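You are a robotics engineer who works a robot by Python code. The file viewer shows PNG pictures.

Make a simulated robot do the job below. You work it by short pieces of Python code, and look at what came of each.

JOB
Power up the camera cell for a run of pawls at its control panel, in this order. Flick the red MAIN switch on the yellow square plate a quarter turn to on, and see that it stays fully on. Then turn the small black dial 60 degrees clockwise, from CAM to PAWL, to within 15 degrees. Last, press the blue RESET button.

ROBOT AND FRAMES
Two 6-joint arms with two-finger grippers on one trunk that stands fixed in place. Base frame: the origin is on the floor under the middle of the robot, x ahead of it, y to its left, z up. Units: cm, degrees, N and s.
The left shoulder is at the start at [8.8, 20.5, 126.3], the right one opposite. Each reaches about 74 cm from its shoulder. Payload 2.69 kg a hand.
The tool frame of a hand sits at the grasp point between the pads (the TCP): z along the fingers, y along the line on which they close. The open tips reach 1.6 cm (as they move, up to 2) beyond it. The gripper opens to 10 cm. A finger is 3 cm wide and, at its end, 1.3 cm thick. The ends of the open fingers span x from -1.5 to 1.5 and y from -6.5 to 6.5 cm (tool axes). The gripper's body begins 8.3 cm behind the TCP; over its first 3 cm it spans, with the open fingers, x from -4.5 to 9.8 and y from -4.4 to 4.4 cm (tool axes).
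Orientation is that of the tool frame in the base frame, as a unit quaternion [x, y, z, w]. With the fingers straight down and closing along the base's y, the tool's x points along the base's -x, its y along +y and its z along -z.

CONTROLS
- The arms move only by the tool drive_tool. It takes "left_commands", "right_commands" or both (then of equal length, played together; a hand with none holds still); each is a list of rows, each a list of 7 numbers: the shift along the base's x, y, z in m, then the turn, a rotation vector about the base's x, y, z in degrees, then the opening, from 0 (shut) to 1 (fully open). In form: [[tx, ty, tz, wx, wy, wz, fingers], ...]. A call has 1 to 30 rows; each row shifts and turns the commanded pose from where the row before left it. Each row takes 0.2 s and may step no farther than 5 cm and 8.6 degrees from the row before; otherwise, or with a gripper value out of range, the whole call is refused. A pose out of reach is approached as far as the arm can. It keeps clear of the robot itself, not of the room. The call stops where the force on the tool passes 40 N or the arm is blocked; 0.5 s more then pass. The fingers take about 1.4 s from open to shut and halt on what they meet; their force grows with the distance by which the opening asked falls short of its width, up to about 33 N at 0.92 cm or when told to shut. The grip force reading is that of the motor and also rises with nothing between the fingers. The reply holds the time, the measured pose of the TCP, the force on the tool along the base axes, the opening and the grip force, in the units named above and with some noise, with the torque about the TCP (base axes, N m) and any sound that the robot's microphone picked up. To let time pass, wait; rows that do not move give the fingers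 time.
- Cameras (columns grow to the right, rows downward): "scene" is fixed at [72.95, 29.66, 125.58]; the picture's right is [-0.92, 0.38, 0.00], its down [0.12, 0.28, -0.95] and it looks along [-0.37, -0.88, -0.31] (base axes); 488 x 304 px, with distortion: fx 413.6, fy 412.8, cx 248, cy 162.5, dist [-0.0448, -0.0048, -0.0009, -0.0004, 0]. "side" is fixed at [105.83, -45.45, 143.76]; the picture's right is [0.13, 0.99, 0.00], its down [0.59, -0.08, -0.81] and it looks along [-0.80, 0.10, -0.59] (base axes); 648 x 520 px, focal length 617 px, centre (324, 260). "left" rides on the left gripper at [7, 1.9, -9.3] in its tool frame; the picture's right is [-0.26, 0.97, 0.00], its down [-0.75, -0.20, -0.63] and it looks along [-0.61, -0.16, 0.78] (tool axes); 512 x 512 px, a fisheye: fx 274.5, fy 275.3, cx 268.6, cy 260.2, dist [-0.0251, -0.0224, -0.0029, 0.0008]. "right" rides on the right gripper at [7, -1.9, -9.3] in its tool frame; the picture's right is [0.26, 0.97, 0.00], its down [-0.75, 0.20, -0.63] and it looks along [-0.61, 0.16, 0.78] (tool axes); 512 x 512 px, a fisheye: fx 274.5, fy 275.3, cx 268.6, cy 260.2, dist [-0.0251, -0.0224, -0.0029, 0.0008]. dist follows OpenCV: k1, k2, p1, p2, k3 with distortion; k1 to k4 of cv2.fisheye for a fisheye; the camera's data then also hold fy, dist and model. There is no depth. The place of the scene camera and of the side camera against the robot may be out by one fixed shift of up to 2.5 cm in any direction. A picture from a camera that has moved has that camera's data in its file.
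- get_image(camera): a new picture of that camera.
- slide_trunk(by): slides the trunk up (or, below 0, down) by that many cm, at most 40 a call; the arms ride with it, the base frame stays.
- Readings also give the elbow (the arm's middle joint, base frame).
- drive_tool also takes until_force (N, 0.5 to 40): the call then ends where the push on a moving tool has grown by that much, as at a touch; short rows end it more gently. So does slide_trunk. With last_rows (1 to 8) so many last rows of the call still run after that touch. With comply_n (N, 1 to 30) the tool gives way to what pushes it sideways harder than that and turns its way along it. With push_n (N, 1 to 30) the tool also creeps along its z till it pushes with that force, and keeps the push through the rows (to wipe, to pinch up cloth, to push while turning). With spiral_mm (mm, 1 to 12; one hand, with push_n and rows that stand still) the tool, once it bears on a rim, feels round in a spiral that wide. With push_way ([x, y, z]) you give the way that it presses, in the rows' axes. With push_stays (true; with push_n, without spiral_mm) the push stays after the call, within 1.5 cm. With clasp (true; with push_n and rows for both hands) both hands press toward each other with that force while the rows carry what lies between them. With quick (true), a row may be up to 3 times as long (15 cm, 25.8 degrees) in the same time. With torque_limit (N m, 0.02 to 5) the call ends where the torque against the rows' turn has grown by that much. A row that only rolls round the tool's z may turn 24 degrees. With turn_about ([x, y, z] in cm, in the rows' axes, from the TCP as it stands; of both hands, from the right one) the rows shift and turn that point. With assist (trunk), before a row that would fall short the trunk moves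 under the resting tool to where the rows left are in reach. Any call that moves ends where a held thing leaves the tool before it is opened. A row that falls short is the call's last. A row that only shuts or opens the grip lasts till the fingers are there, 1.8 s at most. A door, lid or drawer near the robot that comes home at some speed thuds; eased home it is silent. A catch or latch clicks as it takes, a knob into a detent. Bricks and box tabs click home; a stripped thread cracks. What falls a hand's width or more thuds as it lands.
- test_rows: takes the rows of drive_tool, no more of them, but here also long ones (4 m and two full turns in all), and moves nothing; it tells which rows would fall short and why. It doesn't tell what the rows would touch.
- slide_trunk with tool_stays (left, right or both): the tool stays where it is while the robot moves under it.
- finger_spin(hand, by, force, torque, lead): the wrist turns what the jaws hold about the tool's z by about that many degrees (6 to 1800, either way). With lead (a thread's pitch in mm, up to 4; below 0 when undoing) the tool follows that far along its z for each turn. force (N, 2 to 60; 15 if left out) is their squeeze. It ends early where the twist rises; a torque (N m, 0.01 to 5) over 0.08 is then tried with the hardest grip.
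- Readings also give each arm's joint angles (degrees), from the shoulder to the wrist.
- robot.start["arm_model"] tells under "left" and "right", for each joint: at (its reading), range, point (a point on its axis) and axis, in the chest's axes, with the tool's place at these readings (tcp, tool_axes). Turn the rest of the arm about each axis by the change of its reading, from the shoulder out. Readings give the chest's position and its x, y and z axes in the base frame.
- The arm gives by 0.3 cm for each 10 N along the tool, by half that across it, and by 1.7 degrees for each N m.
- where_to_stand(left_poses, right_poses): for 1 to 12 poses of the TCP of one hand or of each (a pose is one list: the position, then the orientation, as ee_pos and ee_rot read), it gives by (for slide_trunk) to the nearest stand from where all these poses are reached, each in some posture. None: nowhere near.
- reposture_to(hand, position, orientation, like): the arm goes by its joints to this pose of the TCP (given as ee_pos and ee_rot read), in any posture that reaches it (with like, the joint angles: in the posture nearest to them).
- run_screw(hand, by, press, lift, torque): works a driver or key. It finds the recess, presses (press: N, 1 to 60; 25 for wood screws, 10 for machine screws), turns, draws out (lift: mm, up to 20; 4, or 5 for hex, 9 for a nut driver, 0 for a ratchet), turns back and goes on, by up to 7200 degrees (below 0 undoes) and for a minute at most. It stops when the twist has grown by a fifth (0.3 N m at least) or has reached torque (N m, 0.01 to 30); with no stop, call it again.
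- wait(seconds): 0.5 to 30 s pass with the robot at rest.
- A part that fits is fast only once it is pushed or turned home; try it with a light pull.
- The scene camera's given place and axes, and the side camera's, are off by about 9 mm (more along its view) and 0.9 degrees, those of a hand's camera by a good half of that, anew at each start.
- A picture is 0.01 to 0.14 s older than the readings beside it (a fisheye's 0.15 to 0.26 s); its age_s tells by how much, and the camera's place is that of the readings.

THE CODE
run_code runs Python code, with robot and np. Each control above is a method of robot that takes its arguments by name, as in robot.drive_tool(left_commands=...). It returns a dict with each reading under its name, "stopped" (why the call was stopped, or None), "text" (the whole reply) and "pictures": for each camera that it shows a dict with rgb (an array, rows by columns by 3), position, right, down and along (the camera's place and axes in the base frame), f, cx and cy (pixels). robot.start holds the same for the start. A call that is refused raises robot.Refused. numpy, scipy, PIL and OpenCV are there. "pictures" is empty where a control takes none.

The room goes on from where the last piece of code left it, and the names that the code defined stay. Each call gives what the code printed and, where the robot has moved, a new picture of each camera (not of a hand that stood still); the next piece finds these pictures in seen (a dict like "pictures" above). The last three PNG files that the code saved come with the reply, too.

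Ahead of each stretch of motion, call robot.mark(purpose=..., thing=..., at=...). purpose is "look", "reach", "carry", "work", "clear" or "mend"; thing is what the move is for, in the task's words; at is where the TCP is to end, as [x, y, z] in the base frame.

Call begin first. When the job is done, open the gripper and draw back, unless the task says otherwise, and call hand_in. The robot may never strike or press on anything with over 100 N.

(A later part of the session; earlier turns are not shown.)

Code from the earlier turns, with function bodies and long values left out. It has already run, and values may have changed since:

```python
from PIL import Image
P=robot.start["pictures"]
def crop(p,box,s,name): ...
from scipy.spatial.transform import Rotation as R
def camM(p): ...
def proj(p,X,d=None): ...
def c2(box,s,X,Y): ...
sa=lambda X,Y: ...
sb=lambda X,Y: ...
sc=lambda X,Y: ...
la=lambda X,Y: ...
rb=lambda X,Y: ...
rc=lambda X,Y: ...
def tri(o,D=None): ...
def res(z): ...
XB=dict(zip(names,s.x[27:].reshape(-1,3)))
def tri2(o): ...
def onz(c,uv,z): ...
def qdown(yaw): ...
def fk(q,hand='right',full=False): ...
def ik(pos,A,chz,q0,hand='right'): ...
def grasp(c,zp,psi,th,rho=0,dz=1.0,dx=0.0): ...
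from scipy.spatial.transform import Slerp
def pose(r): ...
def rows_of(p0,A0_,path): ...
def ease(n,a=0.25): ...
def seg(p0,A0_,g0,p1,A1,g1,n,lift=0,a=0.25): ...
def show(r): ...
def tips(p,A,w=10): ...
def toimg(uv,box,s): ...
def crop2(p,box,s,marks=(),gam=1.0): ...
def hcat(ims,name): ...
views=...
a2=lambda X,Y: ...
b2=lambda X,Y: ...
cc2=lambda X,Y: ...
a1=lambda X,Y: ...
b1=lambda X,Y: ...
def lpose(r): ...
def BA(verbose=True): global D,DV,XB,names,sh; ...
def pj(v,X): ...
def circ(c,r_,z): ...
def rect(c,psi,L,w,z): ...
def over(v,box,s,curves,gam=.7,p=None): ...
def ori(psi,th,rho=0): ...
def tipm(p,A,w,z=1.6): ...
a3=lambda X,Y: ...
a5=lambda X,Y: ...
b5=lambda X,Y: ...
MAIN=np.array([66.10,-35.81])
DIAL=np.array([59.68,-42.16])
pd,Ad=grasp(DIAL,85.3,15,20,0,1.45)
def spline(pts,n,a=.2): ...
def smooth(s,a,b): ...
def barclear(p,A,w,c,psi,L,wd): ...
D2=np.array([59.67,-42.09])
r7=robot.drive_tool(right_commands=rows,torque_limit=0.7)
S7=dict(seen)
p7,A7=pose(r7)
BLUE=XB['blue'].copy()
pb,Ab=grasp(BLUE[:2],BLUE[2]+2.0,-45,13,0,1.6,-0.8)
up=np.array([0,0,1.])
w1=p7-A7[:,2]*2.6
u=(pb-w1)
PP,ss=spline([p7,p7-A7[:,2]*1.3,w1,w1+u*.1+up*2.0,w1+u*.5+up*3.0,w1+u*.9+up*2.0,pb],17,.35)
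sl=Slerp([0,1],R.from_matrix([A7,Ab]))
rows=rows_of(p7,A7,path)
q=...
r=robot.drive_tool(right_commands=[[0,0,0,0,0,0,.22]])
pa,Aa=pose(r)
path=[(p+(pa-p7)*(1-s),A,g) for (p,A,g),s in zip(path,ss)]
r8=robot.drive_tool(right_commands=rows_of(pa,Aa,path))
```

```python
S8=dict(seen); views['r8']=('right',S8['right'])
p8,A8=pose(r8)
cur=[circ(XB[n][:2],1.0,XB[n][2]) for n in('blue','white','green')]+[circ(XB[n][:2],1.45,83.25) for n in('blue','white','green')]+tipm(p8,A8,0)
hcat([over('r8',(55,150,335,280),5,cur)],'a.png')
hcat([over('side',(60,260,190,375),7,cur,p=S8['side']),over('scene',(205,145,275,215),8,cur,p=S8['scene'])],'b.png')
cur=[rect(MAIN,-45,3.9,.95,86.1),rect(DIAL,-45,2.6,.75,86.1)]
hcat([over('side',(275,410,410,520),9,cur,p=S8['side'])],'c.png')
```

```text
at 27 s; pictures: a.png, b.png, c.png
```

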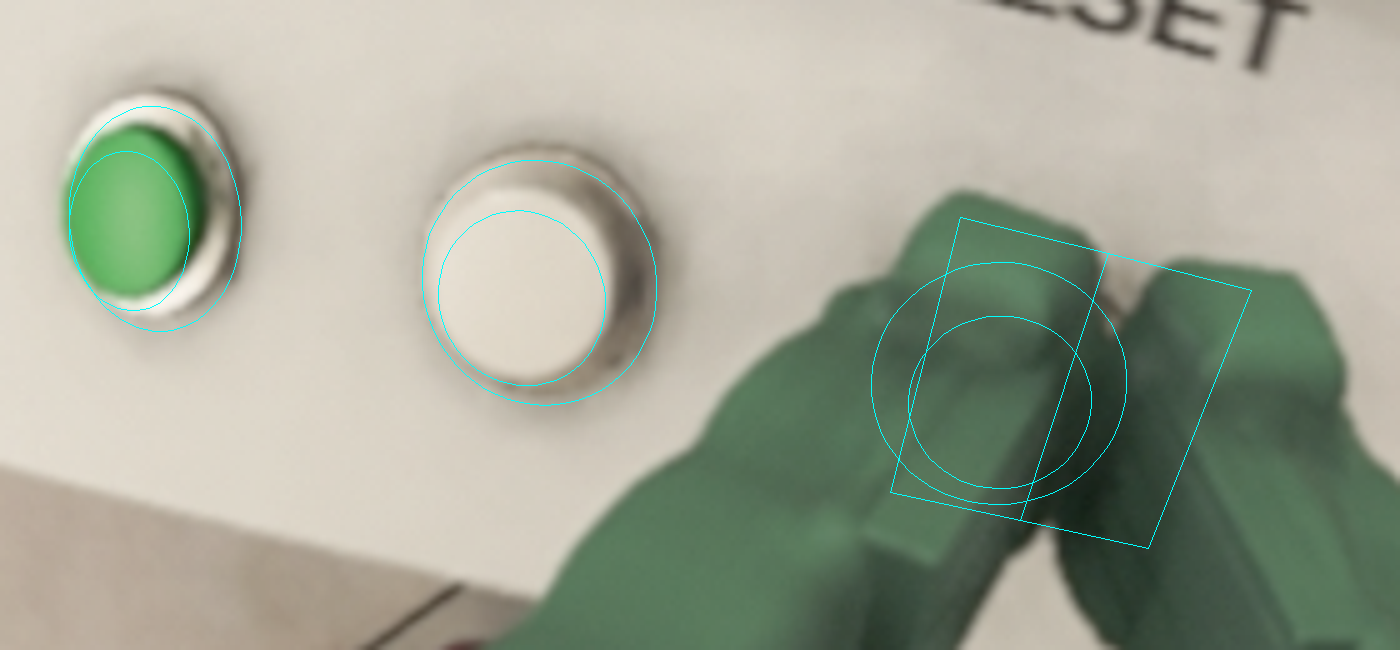

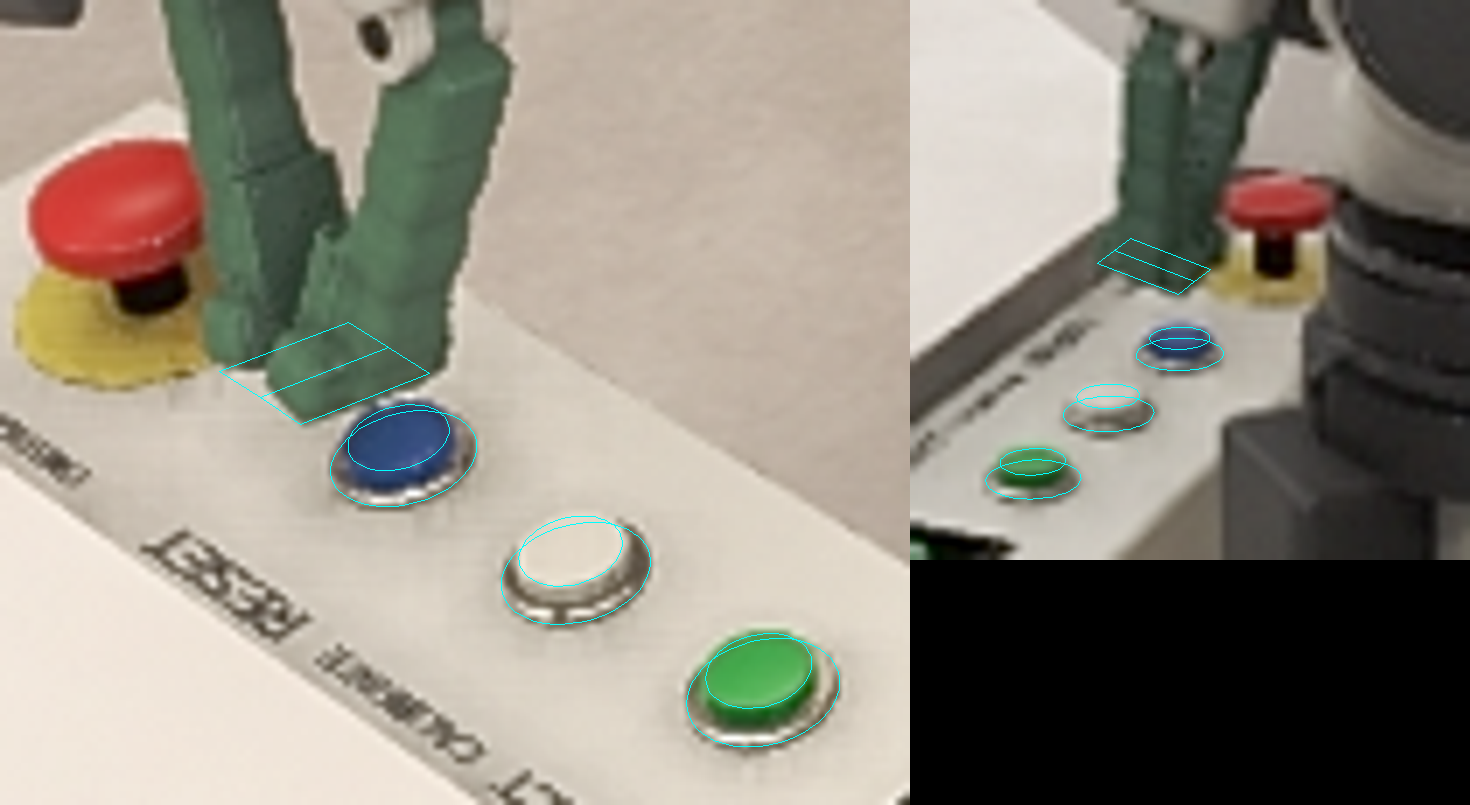

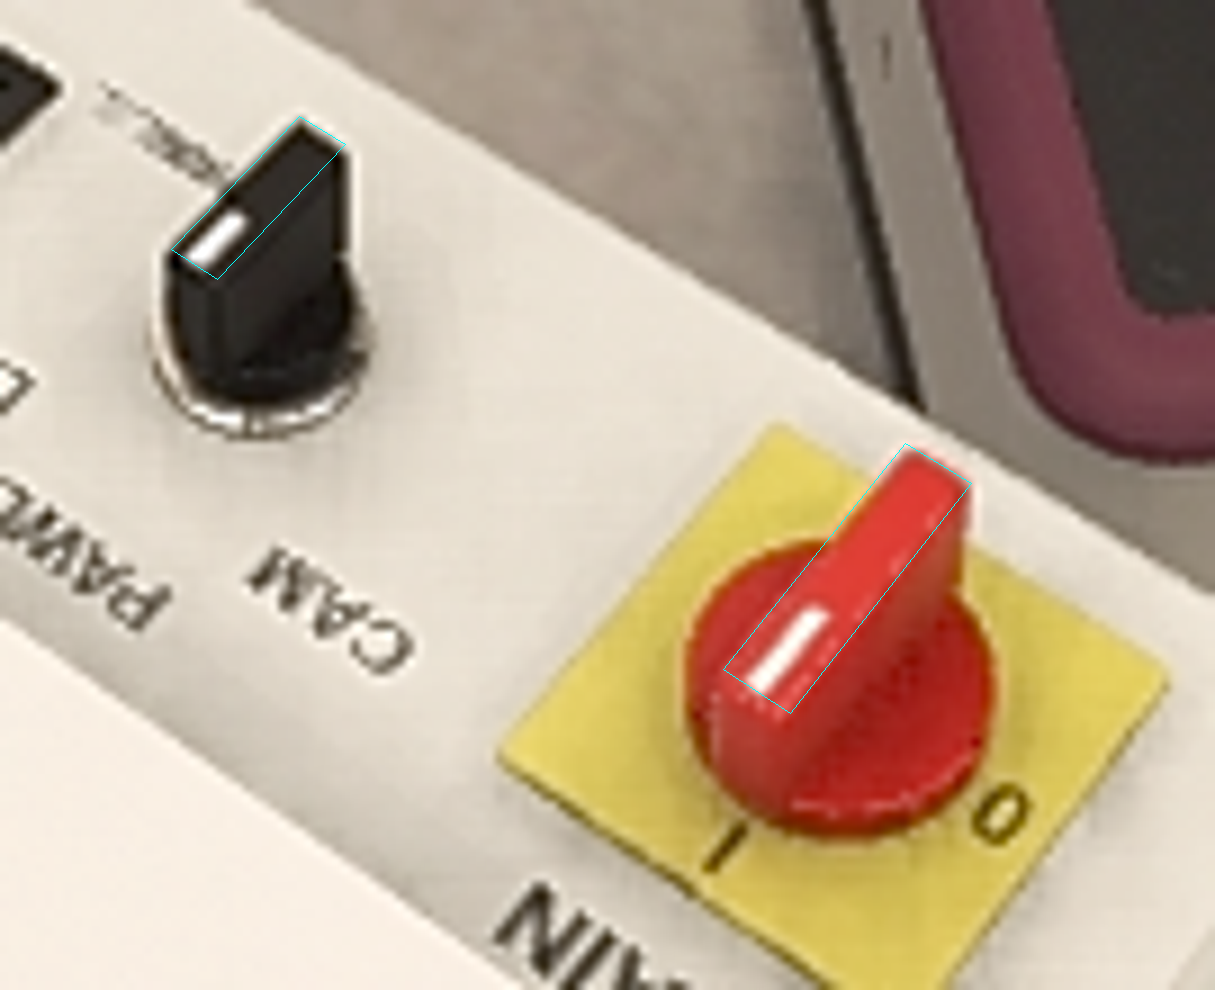

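```python
BLUE=np.array([35.40,-66.54,83.83])
c=BLUE[:2]+0.65*np.array([.707,.707])
pn,_=grasp(c,BLUE[2]+0.55,-45,13,0,1.6,-0.9)
path=seg(p8,A8,0,pn,Ab,0,4,a=.2)+[(pn-up*0.13*i,Ab,0) for i in range(1,13)]
robot.mark(purpose="work",thing="blue RESET button",at=[float(x) for x in pn-up*0.95])
r9=robot.drive_tool(right_commands=rows_of(p8,A8,path),until_force=10); show(r9); print(pn)
```

```text
stopped stopped in row 16 (right hand): the force on the tool changed by as much as was asked; the commanded pose now lies on the row's line, as far along as the tool got
time_s 31.1
right_ee_pos [36.17, -66.29, 85.31]
right_ee_rot [0.919, -0.378, 0.105, 0.046]
right_contact_force [1.1, -1.1, 3.0]
right_wrist_torque [0.0, 0.01, 0.02]
right_opening 0.0
right_grip_force 31.2
right_joint angles [19.0, 85.1, 0.0, 42.4, -106.9, 86.1, 2.2]
chest position [-0.02, 0.15, 103.29]
  > right joints allow a turn about the tool's z of: [170.0, -170.0]
  > heard: click
  > stopped in row 16 (right hand): the force on the tool changed by as much as was asked; the commanded pose now lies on the row's line, as far along as the tool got
[ 36.22513225 -66.44603225  86.14144805]
at 31 s; pictures: scene, right, side
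```

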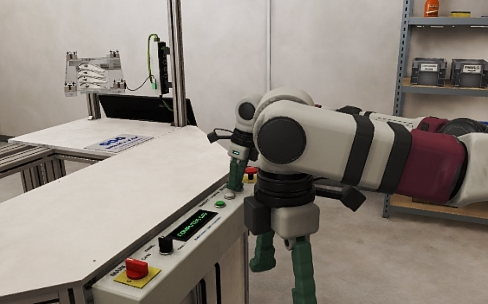

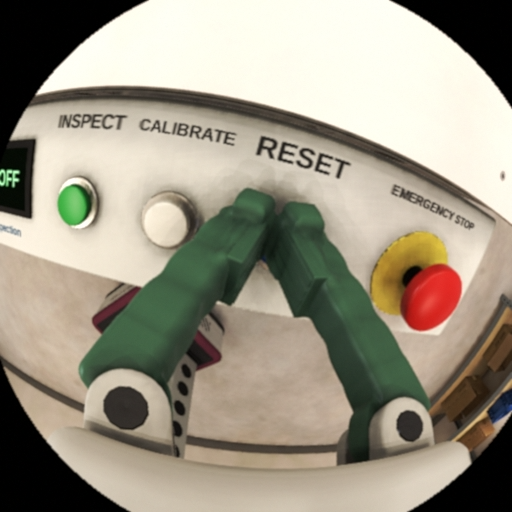

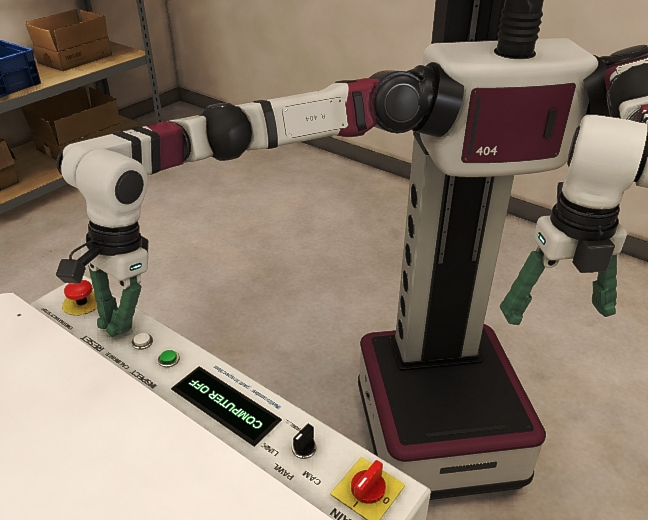

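```python
p9,A9=pose(r9)
pe=p9+np.array([-0.5,3.5,12.])
PP,ss=spline([p9,p9+up*2,p9+np.array([-.1,.8,6]),pe],10,.3)
path=[(p,A9,float(np.clip((s-.2)/.6,0,1))) for p,s in zip(PP,ss)]
rows=rows_of(p9,A9,path)
t=robot.test_rows(right_commands=rows)['text']; print(t)
q=np.array(r9['right_joint angles'])
for p,A,g in path[::3]:
    q,e=ik(p,A,103.3,q); print(p.round(1),round(g,2),q.round(0),round(e,2))
if t.startswith('every row'):
    robot.mark(purpose="clear",thing="blue RESET button",at=[float(x) for x in pe])
    r10=robot.drive_tool(right_commands=rows); show(r10)
```

```text
every row is in reach
[ 36.2 -66.3  85.6] 0.0 [  18.   86.    0.   43. -106.   86.    3.] 0.0
[ 36.1 -65.9  89.8] 0.26 [  22.   89.    0.   43. -106.   91.    3.] 0.0
[ 35.9 -64.   94.9] 0.98 [  25.   94.    0.   48. -104.   98.    7.] 0.0
[ 35.7 -62.8  97.3] 1.0 [  27.   96.    0.   50. -104.  101.    9.] 0.0
stopped None
time_s 33.3
right_ee_pos [35.81, -62.92, 97.15]
right_ee_rot [0.918, -0.379, 0.106, 0.045]
right_contact_force [-0.1, -0.7, 0.0]
right_wrist_torque [0.01, -0.01, 0.0]
right_opening 9.94
right_grip_force 0.1
right_joint angles [29.0, 94.9, 0.0, 49.6, -106.1, 102.1, 8.2]
chest position [-0.01, 0.12, 103.3]
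  > right joints allow a turn about the tool's z of: [160.0, -180.0]
at 33 s; pictures: scene, right, side
```

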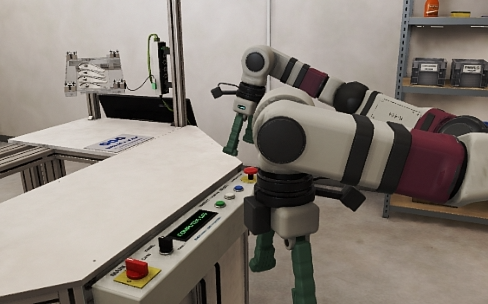

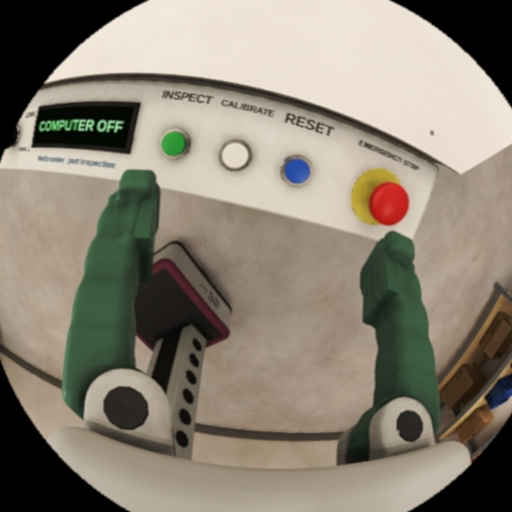

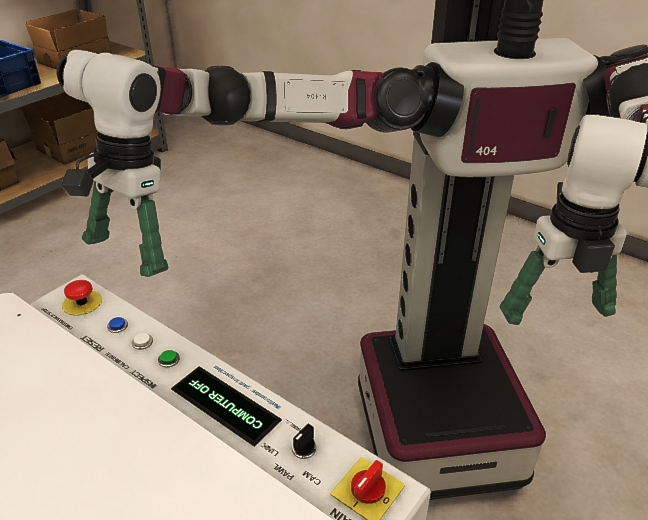

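```python
r=robot.wait(seconds=3); print([l for l in r['text'].split('\n') if 'heard' in l])
g=robot.get_image(camera='side')['pictures']['side']; g2=robot.get_image(camera='scene')['pictures']['scene']
Image.fromarray(np.vstack([crop2(P['side'],(50,265,300,400),4),crop2(g,(50,265,300,400),4)])).save('a.png')
hcat([over('side',(275,410,410,520),7,cur,p=g)],'b.png')
hcat([crop2(P['scene'],(0,0,245,200),3),crop2(g2,(0,0,245,200),3)],'c.png')
for n,(u_,v_) in dict(blue=(117,322),white=(141,338),green=(168,355),panel=(150,320)).items():
    print(n,[im['rgb'][v_-2:v_+3,u_-2:u_+3].reshape(-1,3).mean(0).round() for im in (P['side'],S7['side'],g)])
```

```text
[]
blue [array([ 43.,  79., 165.]), array([ 44.,  79., 165.]), array([ 43.,  77., 163.])]
white [array([232., 219., 201.]), array([232., 219., 201.]), array([228., 215., 195.])]
green [array([ 51., 155.,  55.]), array([ 50., 147.,  54.]), array([ 34., 140.,  45.])]
panel [array([223., 212., 194.]), array([223., 211., 194.]), array([221., 209., 191.])]
at 36 s; pictures: scene, side, a.png, b.png, c.png
```

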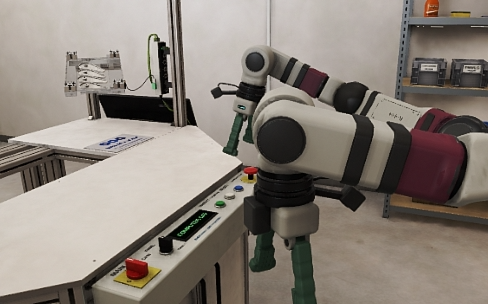

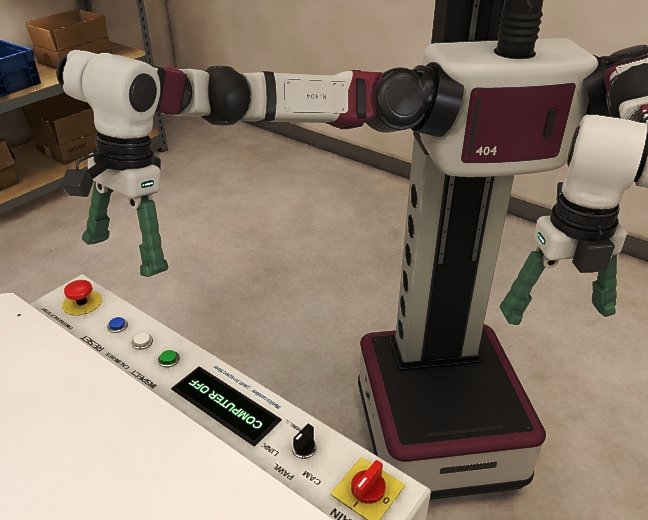

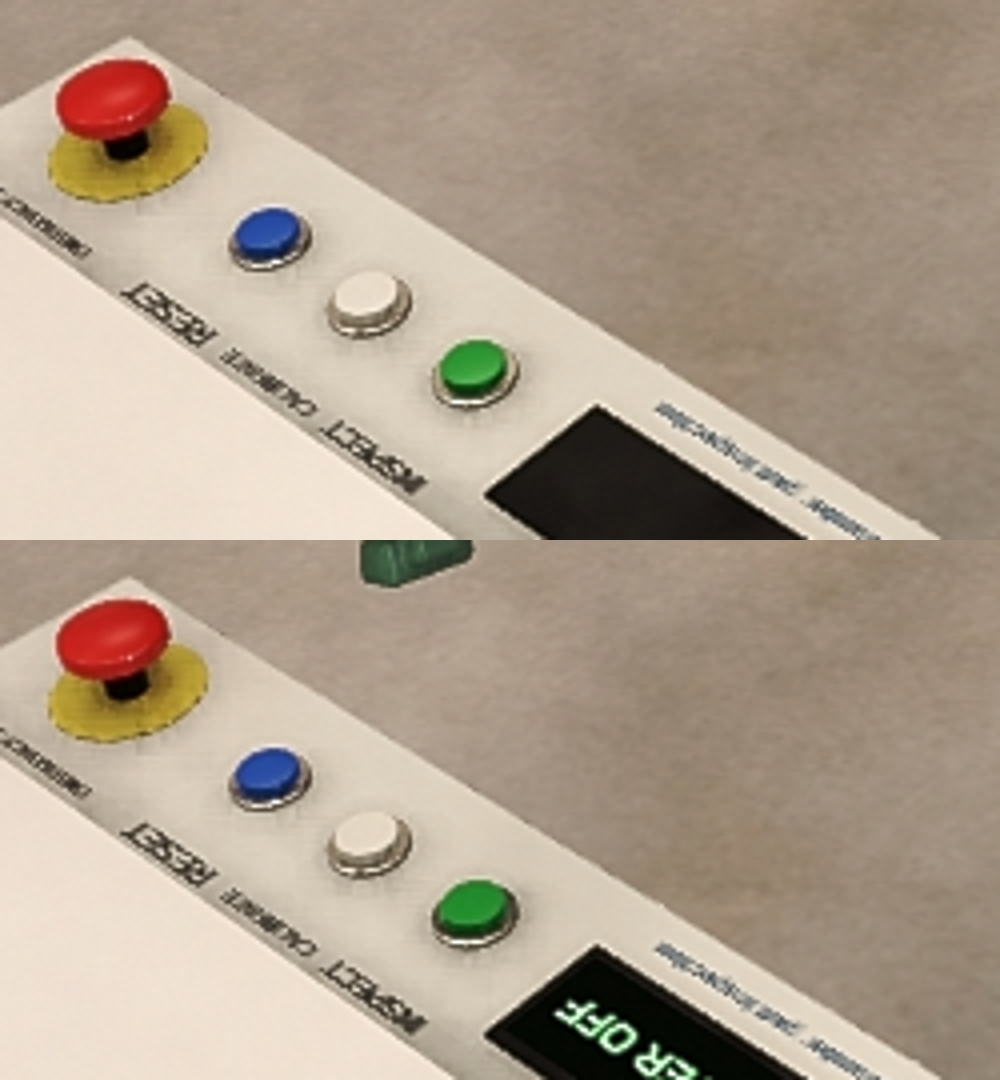

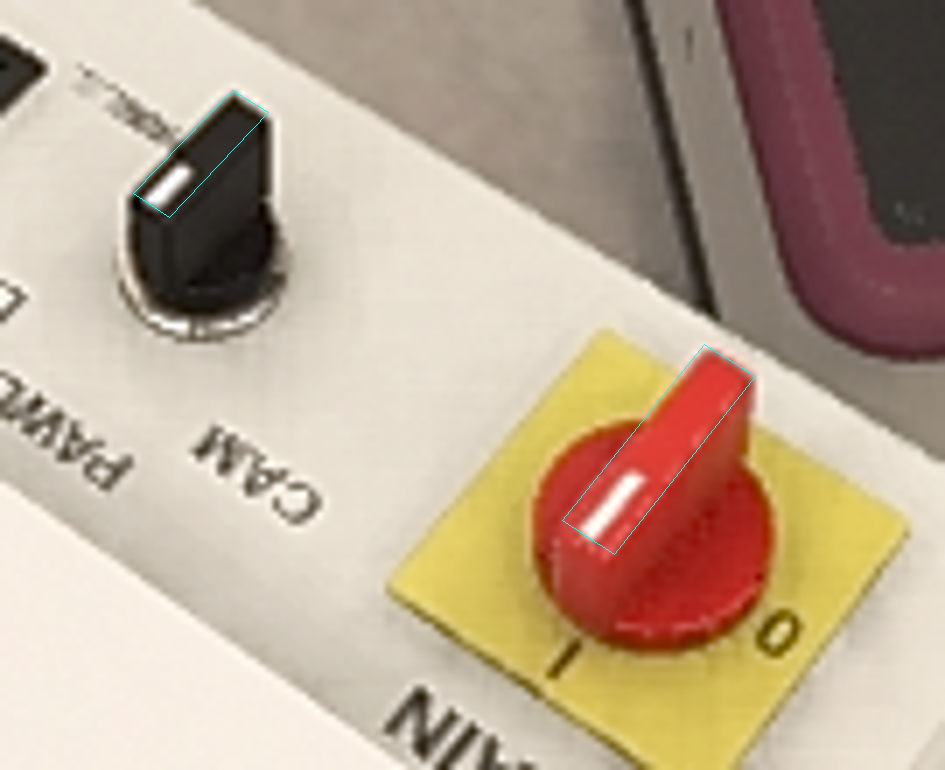

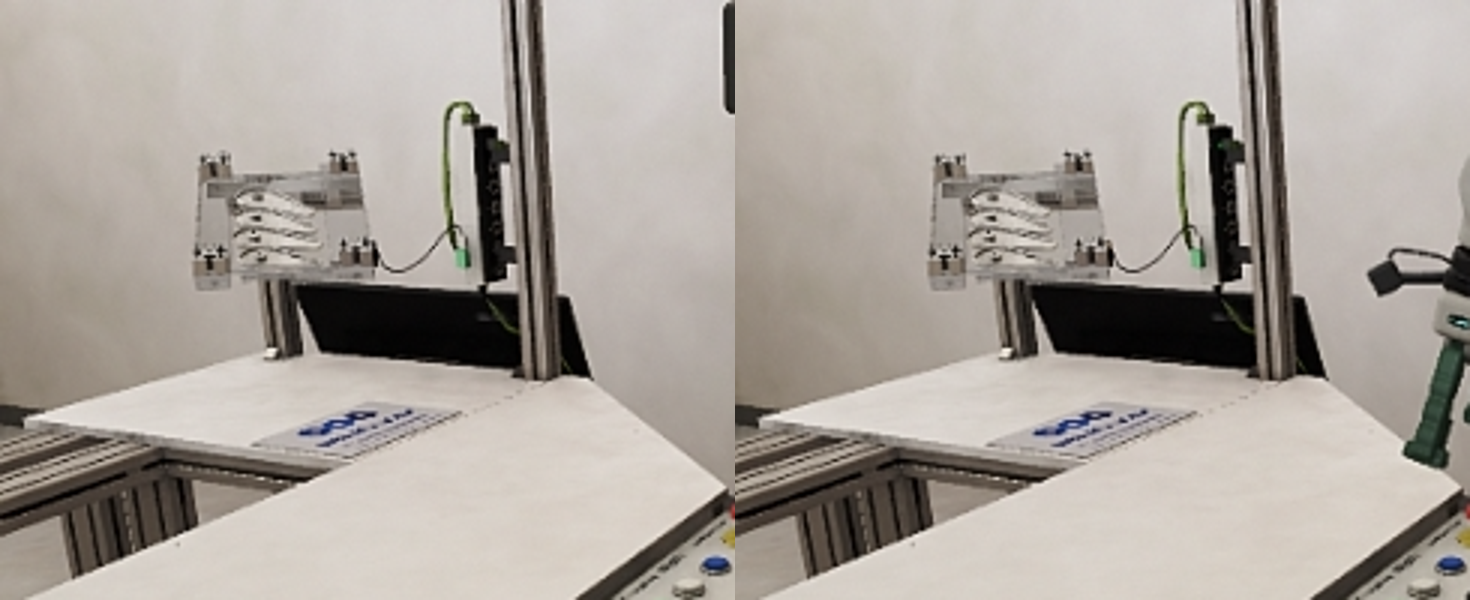

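Request:
hand_in()

```text
Handed in.
```

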